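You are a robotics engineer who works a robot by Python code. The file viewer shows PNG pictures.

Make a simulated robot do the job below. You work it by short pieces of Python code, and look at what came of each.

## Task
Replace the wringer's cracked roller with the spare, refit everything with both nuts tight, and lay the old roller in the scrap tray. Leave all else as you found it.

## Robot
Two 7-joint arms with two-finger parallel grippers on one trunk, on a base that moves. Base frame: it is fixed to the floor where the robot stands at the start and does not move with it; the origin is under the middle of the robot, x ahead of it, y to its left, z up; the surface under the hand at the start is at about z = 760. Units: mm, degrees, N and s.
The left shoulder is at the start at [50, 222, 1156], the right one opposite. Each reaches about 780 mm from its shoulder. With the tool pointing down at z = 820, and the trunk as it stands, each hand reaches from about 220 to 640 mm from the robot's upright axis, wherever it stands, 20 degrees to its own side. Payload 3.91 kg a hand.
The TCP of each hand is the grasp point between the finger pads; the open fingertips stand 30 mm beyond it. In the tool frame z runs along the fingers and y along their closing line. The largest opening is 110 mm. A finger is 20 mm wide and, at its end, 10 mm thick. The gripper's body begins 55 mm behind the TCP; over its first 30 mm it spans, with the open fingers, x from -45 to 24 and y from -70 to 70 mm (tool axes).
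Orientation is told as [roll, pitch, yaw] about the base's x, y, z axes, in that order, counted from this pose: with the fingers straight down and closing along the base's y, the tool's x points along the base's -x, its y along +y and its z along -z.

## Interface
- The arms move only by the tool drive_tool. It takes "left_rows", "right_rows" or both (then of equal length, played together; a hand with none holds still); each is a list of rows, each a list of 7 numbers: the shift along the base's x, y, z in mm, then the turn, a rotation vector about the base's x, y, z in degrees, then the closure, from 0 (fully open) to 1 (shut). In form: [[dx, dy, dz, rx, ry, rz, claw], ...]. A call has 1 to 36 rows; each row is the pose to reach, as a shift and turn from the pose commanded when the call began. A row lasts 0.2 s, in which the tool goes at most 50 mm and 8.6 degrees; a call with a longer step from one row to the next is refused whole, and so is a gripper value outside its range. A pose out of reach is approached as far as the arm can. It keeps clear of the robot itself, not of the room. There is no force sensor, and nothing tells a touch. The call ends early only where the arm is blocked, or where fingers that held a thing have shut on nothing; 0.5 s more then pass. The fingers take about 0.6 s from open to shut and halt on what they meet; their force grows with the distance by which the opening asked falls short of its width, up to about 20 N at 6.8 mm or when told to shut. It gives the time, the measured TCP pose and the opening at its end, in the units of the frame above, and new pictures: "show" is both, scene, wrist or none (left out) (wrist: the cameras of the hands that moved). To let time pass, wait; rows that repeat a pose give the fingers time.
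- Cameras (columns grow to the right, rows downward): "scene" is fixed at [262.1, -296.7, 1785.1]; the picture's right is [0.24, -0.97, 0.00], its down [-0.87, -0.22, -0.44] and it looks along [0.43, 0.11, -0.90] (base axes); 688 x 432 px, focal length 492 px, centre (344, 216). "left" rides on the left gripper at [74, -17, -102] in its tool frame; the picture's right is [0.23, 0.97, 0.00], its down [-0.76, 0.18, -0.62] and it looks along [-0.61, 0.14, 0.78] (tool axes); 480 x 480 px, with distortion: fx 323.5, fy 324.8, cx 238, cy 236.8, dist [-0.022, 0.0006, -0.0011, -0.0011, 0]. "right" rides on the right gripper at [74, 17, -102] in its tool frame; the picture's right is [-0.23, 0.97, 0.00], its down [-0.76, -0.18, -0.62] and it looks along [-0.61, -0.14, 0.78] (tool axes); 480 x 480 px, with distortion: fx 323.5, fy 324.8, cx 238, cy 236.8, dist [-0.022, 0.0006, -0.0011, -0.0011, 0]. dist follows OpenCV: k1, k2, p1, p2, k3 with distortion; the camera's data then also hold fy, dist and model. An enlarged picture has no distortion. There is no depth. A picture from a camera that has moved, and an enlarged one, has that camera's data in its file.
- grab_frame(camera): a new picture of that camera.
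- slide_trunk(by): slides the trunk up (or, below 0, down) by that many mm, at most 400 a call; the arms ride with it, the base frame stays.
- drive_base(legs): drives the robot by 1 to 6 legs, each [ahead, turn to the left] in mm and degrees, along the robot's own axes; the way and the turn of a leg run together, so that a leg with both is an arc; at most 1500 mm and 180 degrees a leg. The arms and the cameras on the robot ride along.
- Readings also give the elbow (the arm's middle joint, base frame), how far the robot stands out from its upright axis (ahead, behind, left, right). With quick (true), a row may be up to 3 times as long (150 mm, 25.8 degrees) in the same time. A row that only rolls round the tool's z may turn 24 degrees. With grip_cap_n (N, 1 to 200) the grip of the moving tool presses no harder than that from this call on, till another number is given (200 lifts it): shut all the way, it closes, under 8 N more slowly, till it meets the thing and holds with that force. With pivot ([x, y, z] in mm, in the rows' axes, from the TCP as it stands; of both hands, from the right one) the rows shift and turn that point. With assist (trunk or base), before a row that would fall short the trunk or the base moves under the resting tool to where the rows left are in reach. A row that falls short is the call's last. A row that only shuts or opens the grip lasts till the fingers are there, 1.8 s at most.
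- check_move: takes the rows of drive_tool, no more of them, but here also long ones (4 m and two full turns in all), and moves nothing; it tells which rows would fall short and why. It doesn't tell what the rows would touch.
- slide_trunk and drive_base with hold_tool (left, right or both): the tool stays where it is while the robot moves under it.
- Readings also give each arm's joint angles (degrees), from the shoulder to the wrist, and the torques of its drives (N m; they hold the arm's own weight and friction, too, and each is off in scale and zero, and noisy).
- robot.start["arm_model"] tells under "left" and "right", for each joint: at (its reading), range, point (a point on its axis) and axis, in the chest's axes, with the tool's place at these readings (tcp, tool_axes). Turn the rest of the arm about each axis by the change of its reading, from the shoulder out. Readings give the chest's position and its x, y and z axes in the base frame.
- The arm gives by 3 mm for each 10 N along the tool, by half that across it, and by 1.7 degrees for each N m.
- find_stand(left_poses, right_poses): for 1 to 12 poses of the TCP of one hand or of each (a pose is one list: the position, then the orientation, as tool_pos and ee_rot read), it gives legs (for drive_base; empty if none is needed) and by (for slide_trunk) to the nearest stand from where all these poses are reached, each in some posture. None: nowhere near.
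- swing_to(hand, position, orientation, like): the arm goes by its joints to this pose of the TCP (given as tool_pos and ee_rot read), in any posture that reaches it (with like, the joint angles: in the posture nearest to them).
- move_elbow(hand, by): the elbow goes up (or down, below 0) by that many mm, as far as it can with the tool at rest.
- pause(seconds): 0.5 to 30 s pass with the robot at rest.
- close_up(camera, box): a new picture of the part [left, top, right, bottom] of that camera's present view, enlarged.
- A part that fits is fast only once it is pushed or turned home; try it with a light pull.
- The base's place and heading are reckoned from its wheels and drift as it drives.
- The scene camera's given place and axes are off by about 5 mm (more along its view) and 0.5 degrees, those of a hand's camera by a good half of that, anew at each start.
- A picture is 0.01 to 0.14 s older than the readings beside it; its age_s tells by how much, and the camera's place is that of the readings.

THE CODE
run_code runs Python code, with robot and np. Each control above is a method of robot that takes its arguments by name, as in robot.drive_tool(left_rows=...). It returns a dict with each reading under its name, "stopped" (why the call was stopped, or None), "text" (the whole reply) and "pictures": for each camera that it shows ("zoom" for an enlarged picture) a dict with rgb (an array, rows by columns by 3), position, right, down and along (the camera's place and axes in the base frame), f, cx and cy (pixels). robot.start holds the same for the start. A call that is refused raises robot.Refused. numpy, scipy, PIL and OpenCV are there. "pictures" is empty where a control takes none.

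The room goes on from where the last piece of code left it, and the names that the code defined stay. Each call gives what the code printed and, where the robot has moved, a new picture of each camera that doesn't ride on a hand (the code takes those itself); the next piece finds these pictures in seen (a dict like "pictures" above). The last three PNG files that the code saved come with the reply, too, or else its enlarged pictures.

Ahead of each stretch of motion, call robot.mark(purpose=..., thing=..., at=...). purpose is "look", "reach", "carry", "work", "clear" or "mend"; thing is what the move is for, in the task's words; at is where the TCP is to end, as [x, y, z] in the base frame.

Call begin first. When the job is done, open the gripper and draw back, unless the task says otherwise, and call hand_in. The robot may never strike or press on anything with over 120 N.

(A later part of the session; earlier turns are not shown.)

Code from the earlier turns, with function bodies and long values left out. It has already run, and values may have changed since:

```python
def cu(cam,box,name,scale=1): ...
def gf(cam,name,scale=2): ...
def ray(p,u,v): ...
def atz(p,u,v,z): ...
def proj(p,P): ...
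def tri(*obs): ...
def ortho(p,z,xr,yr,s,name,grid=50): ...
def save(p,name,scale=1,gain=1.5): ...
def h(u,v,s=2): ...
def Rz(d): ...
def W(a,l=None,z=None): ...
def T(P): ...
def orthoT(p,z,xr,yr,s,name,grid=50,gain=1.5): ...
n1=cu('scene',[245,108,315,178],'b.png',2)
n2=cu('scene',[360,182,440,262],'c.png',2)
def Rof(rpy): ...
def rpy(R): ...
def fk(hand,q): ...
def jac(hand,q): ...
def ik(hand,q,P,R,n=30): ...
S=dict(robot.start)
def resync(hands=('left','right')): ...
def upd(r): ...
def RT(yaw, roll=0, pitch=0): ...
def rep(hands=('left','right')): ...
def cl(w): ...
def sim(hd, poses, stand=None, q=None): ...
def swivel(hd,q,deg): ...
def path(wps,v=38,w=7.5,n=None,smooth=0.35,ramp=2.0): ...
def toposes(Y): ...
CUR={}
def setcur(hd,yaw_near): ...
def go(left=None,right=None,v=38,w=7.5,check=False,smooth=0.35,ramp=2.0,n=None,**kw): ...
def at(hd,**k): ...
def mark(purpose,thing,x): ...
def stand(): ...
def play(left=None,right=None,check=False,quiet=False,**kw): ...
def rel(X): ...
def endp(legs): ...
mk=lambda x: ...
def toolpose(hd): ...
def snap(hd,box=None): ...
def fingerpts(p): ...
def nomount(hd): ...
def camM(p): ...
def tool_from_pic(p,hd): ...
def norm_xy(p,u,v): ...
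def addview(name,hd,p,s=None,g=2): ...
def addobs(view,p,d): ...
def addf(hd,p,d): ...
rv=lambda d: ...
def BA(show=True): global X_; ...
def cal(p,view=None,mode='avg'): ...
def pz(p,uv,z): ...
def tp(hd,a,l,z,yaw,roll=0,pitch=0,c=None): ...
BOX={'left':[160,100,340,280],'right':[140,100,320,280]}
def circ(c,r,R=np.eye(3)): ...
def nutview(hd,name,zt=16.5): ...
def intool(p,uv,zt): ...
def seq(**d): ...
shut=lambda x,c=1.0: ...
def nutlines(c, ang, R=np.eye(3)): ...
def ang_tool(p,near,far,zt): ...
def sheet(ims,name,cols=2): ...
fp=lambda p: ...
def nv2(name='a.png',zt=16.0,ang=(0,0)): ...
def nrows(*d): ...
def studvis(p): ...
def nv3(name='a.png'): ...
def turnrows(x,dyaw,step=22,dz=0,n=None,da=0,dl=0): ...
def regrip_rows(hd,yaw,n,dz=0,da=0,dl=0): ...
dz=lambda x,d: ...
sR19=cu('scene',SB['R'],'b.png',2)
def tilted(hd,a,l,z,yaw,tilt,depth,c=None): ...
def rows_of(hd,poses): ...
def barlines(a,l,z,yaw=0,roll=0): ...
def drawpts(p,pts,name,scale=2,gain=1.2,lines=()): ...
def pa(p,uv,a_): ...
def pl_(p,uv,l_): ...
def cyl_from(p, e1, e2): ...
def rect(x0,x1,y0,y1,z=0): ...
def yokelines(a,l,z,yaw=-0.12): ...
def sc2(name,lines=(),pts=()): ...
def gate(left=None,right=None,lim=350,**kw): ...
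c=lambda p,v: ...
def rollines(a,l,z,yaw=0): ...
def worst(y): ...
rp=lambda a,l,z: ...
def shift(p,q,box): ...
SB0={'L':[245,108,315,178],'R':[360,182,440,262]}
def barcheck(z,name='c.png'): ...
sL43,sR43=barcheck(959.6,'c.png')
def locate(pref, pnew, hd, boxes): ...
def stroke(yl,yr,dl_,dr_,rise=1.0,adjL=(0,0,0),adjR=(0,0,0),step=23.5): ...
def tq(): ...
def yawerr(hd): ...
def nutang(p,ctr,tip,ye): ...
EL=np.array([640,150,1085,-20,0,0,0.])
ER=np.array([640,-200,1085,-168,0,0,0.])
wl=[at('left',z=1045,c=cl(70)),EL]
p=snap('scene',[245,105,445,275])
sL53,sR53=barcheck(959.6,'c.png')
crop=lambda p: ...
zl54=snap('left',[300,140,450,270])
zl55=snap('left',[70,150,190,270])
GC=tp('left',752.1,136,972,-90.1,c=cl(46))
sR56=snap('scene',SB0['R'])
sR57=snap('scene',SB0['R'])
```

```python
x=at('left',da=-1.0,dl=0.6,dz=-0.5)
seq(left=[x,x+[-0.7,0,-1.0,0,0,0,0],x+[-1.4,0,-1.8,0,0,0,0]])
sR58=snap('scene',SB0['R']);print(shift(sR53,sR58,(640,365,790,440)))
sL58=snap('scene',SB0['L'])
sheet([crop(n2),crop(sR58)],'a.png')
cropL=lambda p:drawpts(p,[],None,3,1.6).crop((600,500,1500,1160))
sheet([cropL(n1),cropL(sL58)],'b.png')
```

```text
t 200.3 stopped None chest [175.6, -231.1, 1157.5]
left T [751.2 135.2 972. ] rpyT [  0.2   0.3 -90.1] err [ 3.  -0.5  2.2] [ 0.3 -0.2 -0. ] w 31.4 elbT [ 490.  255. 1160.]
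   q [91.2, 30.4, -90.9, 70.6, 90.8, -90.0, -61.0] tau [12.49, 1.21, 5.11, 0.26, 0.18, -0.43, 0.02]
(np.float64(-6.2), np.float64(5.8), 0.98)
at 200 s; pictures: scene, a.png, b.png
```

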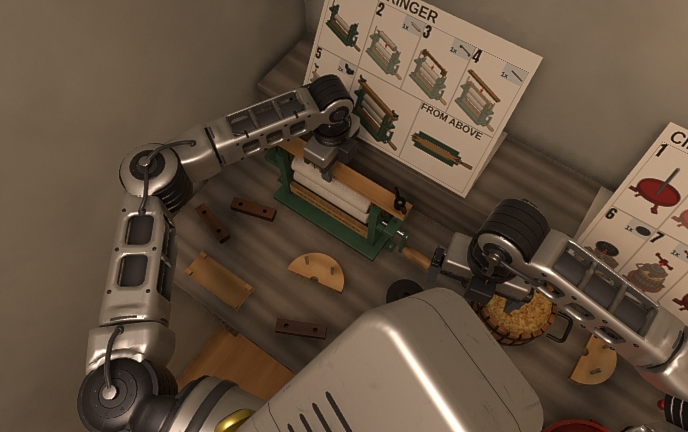

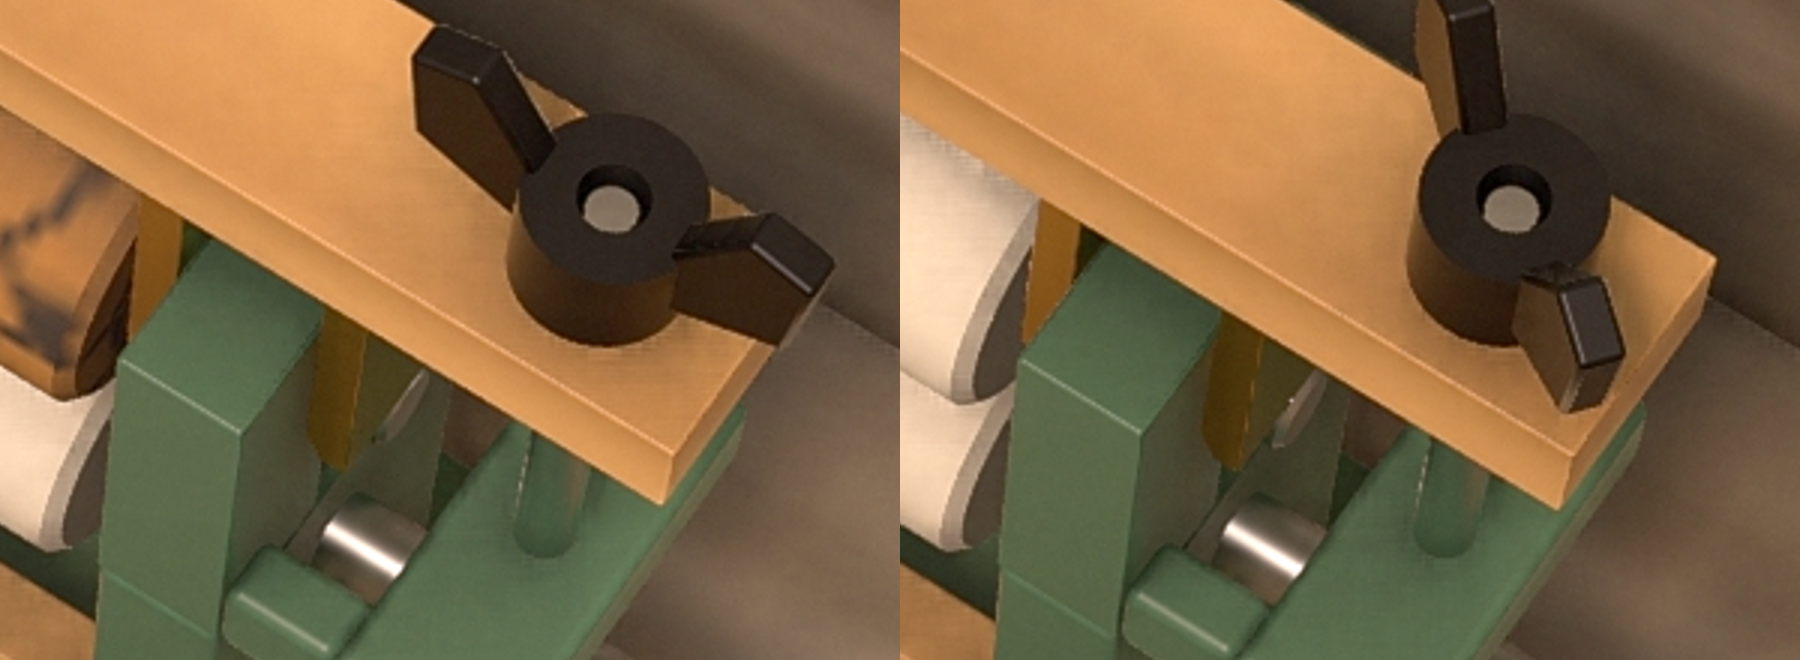

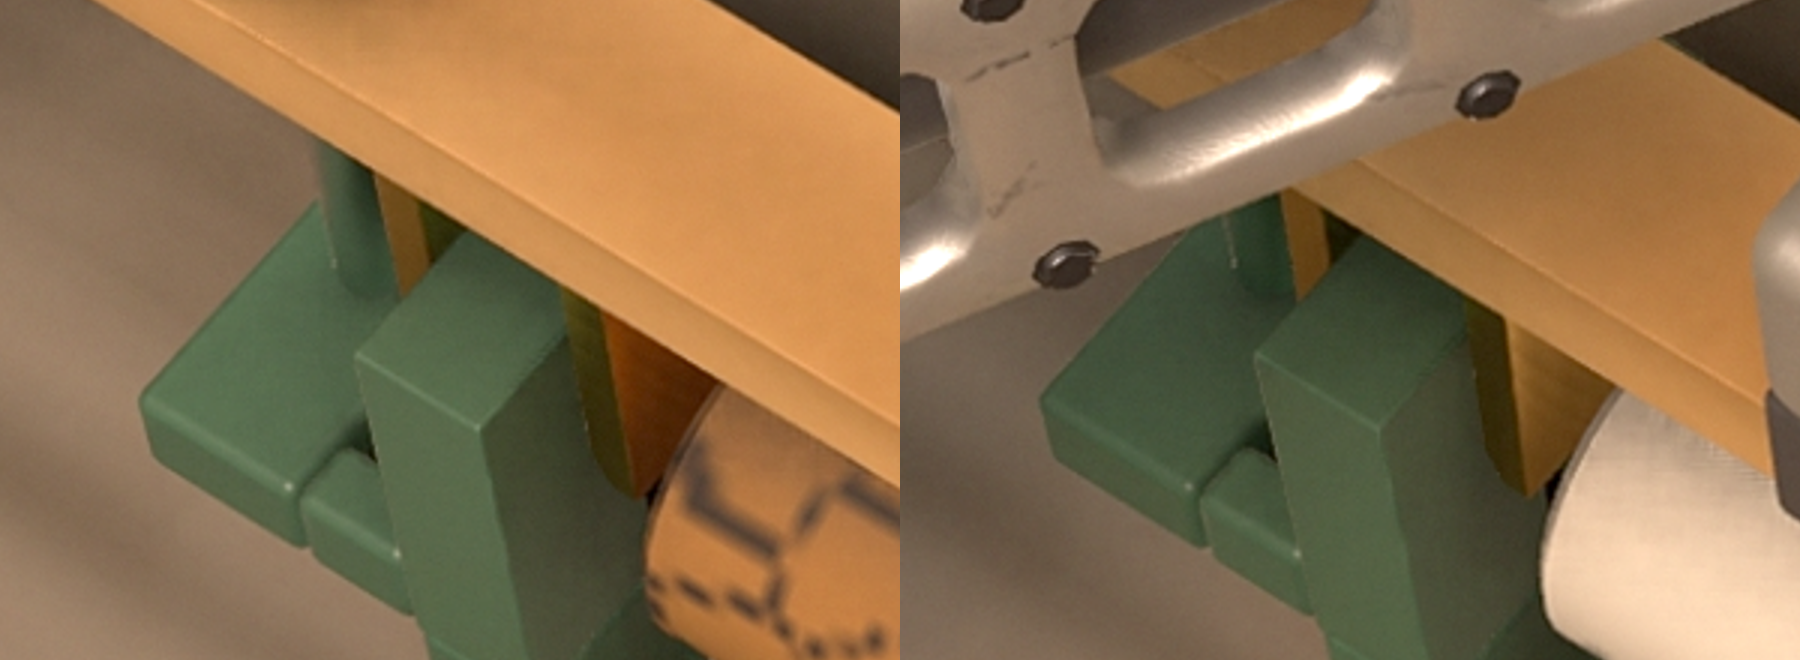

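```python
x=at('left',da=-0.5,pitch=-1.5,dz=-0.3)
dl_=lambda d:x+[0,d,0,0,0,0,0]
seq(left=[dl_(1.6),dl_(1.7),dl_(-1.3),dl_(-1.4),dl_(0.9)])
sR59=snap('scene',SB0['R']);sL59=snap('scene',SB0['L']);print(shift(sR53,sR59,(640,365,790,440)))
sheet([crop(n2),crop(sR59),cropL(n1),cropL(sL59)],'a.png')
```

```text
t 201.6 stopped None chest [175.1, -231.1, 1157.4]
left T [749.7 136.9 971.6] rpyT [  1.7   0.  -90. ] err [2.  0.3 2.1] [-0.  -0.2  0.1] w 31.3 elbT [ 484.  261. 1162.]
   q [91.0, 31.6, -90.6, 72.7, 89.9, -88.7, -60.2] tau [13.15, 0.58, 5.48, -0.33, -0.06, -0.17, -0.06]
(np.float64(-9.4), np.float64(5.4), 0.96)
at 202 s; pictures: scene, a.png
```

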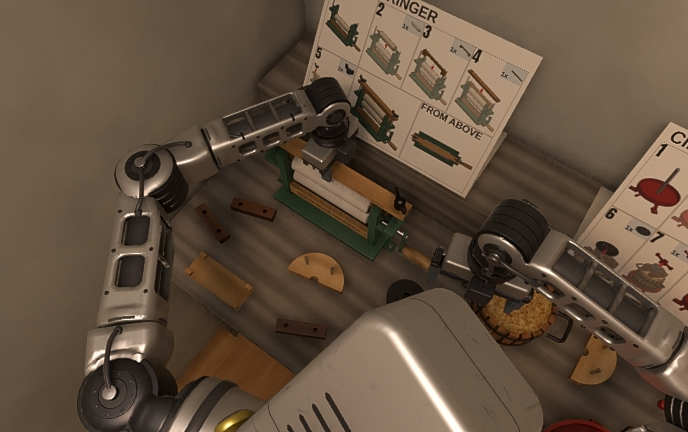

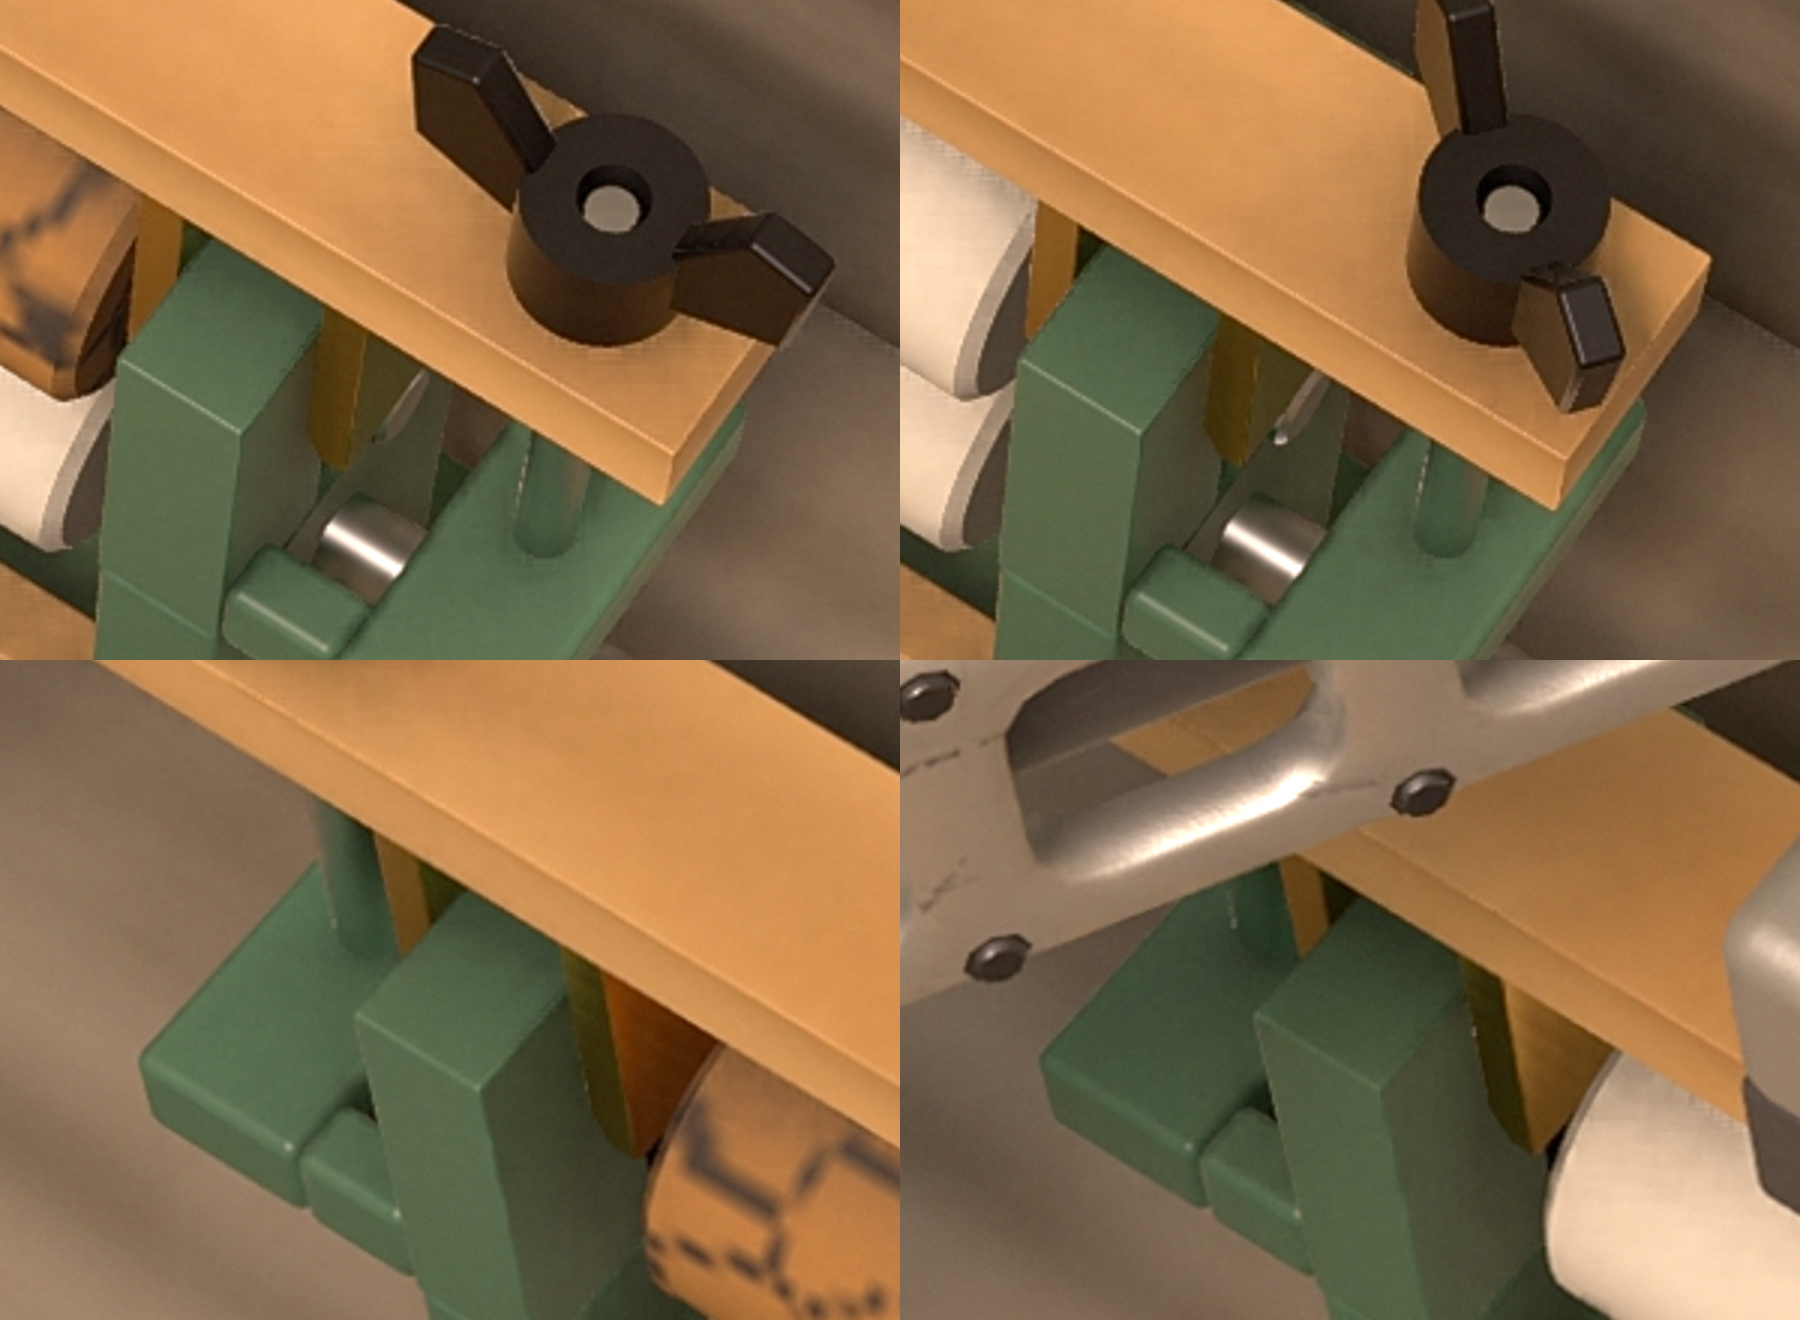

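```python
EL=np.array([605,35,1090,-70,0,0,0.])
mark('clear','top bar',EL)
x=at('left',dz=1.5,da=0.3,dl=-0.3)
seq(left=[x,shut(x,cl(46))],quiet=True)
gate(left=[at('left',z=1035,c=cl(65)),EL],v=[18,36])
sR60=snap('scene',SB0['R']);sL60=snap('scene',SB0['L']);print(shift(sR59,sR60,(640,365,790,440)),'nut',shift(sR53,sR60,(615,45,700,170)))
sheet([crop(n2),crop(sR60),cropL(n1),cropL(sL60)],'a.png')
p=snap('scene',[245,105,445,275]);drawpts(p,[],'b.png',gain=1.5)
sheet([drawpts(snap(hd),[],None,1.5,1.2) for hd in('left','right')],'c.png')
```

```text
predicted left elbow l 281.0
11 rows: every row is in reach
t 204.9 stopped None chest [175.4, -231.0, 1157.0]
left T [ 605.8   35.3 1088.8] rpyT [  0.1   0.3 -69.8] err [ 0.8  0.3 -1.2] [0.32 0.01 0.2 ] w 107.6 elbT [ 459.  276. 1227.]
   q [105.9, 35.9, -85.3, 107.9, 106.7, -99.4, -7.0] tau [12.02, -0.48, 6.54, -1.22, -0.08, 0.06, -0.07]
(np.float64(4.1), np.float64(-7.5), 0.97) nut (np.float64(-0.2), np.float64(0.6), 0.99)
at 205 s; pictures: scene, a.png, b.png, c.png
```

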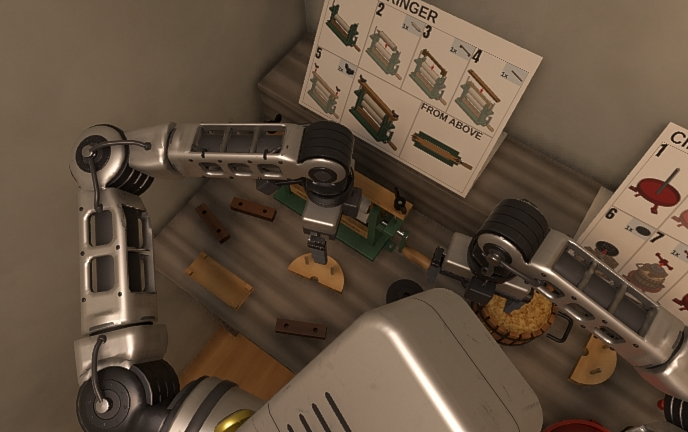

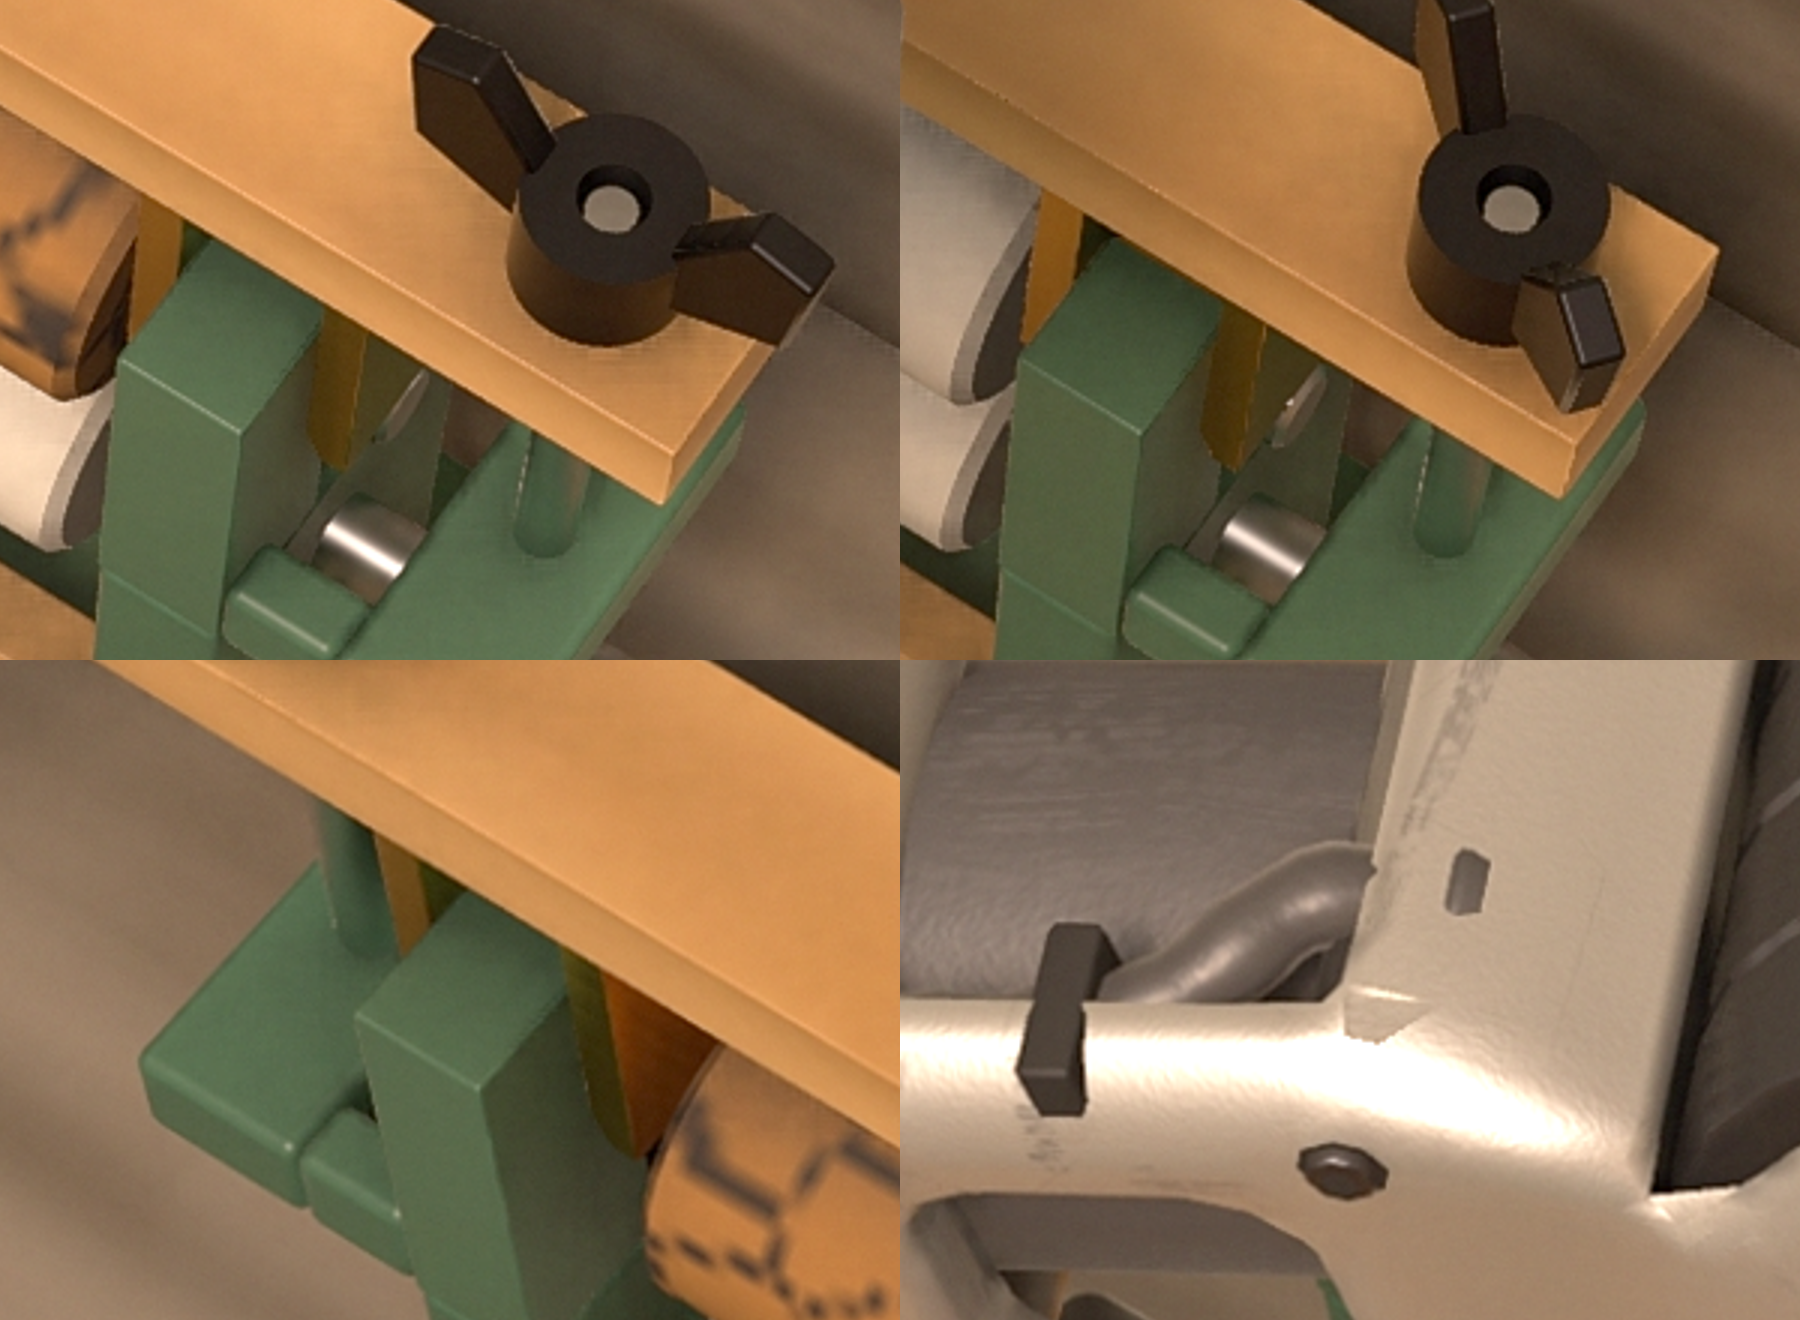

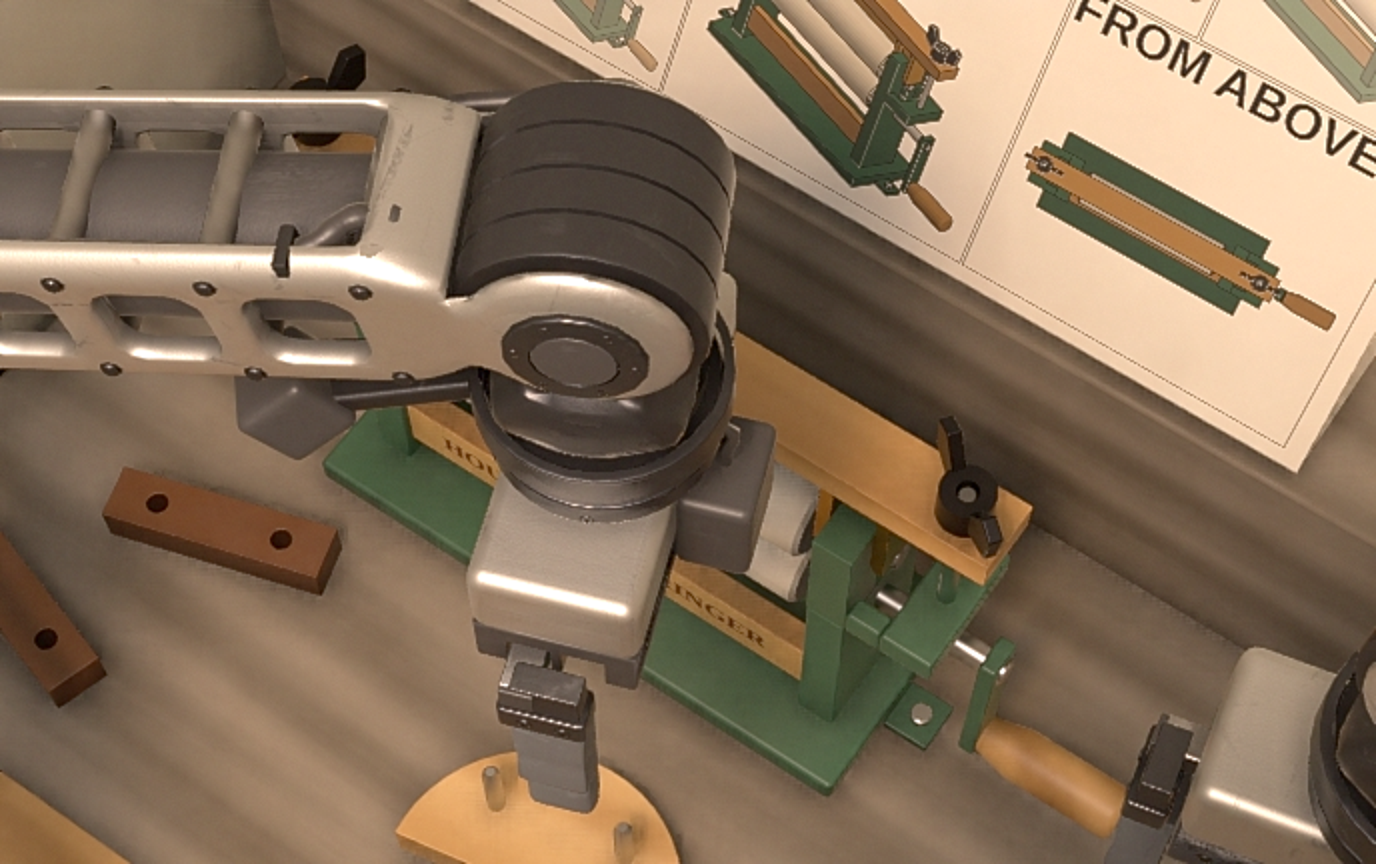

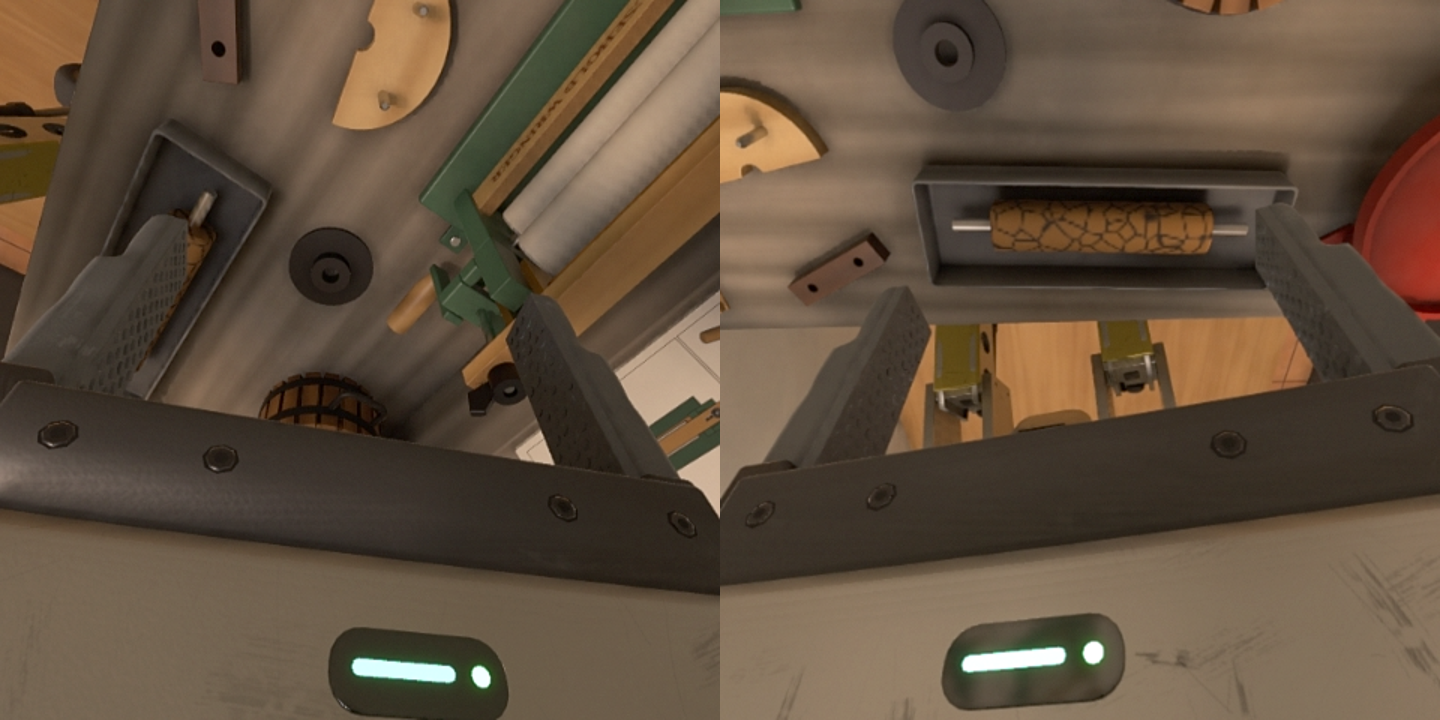

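Request:
hand_in()

```text
Handed in.
```

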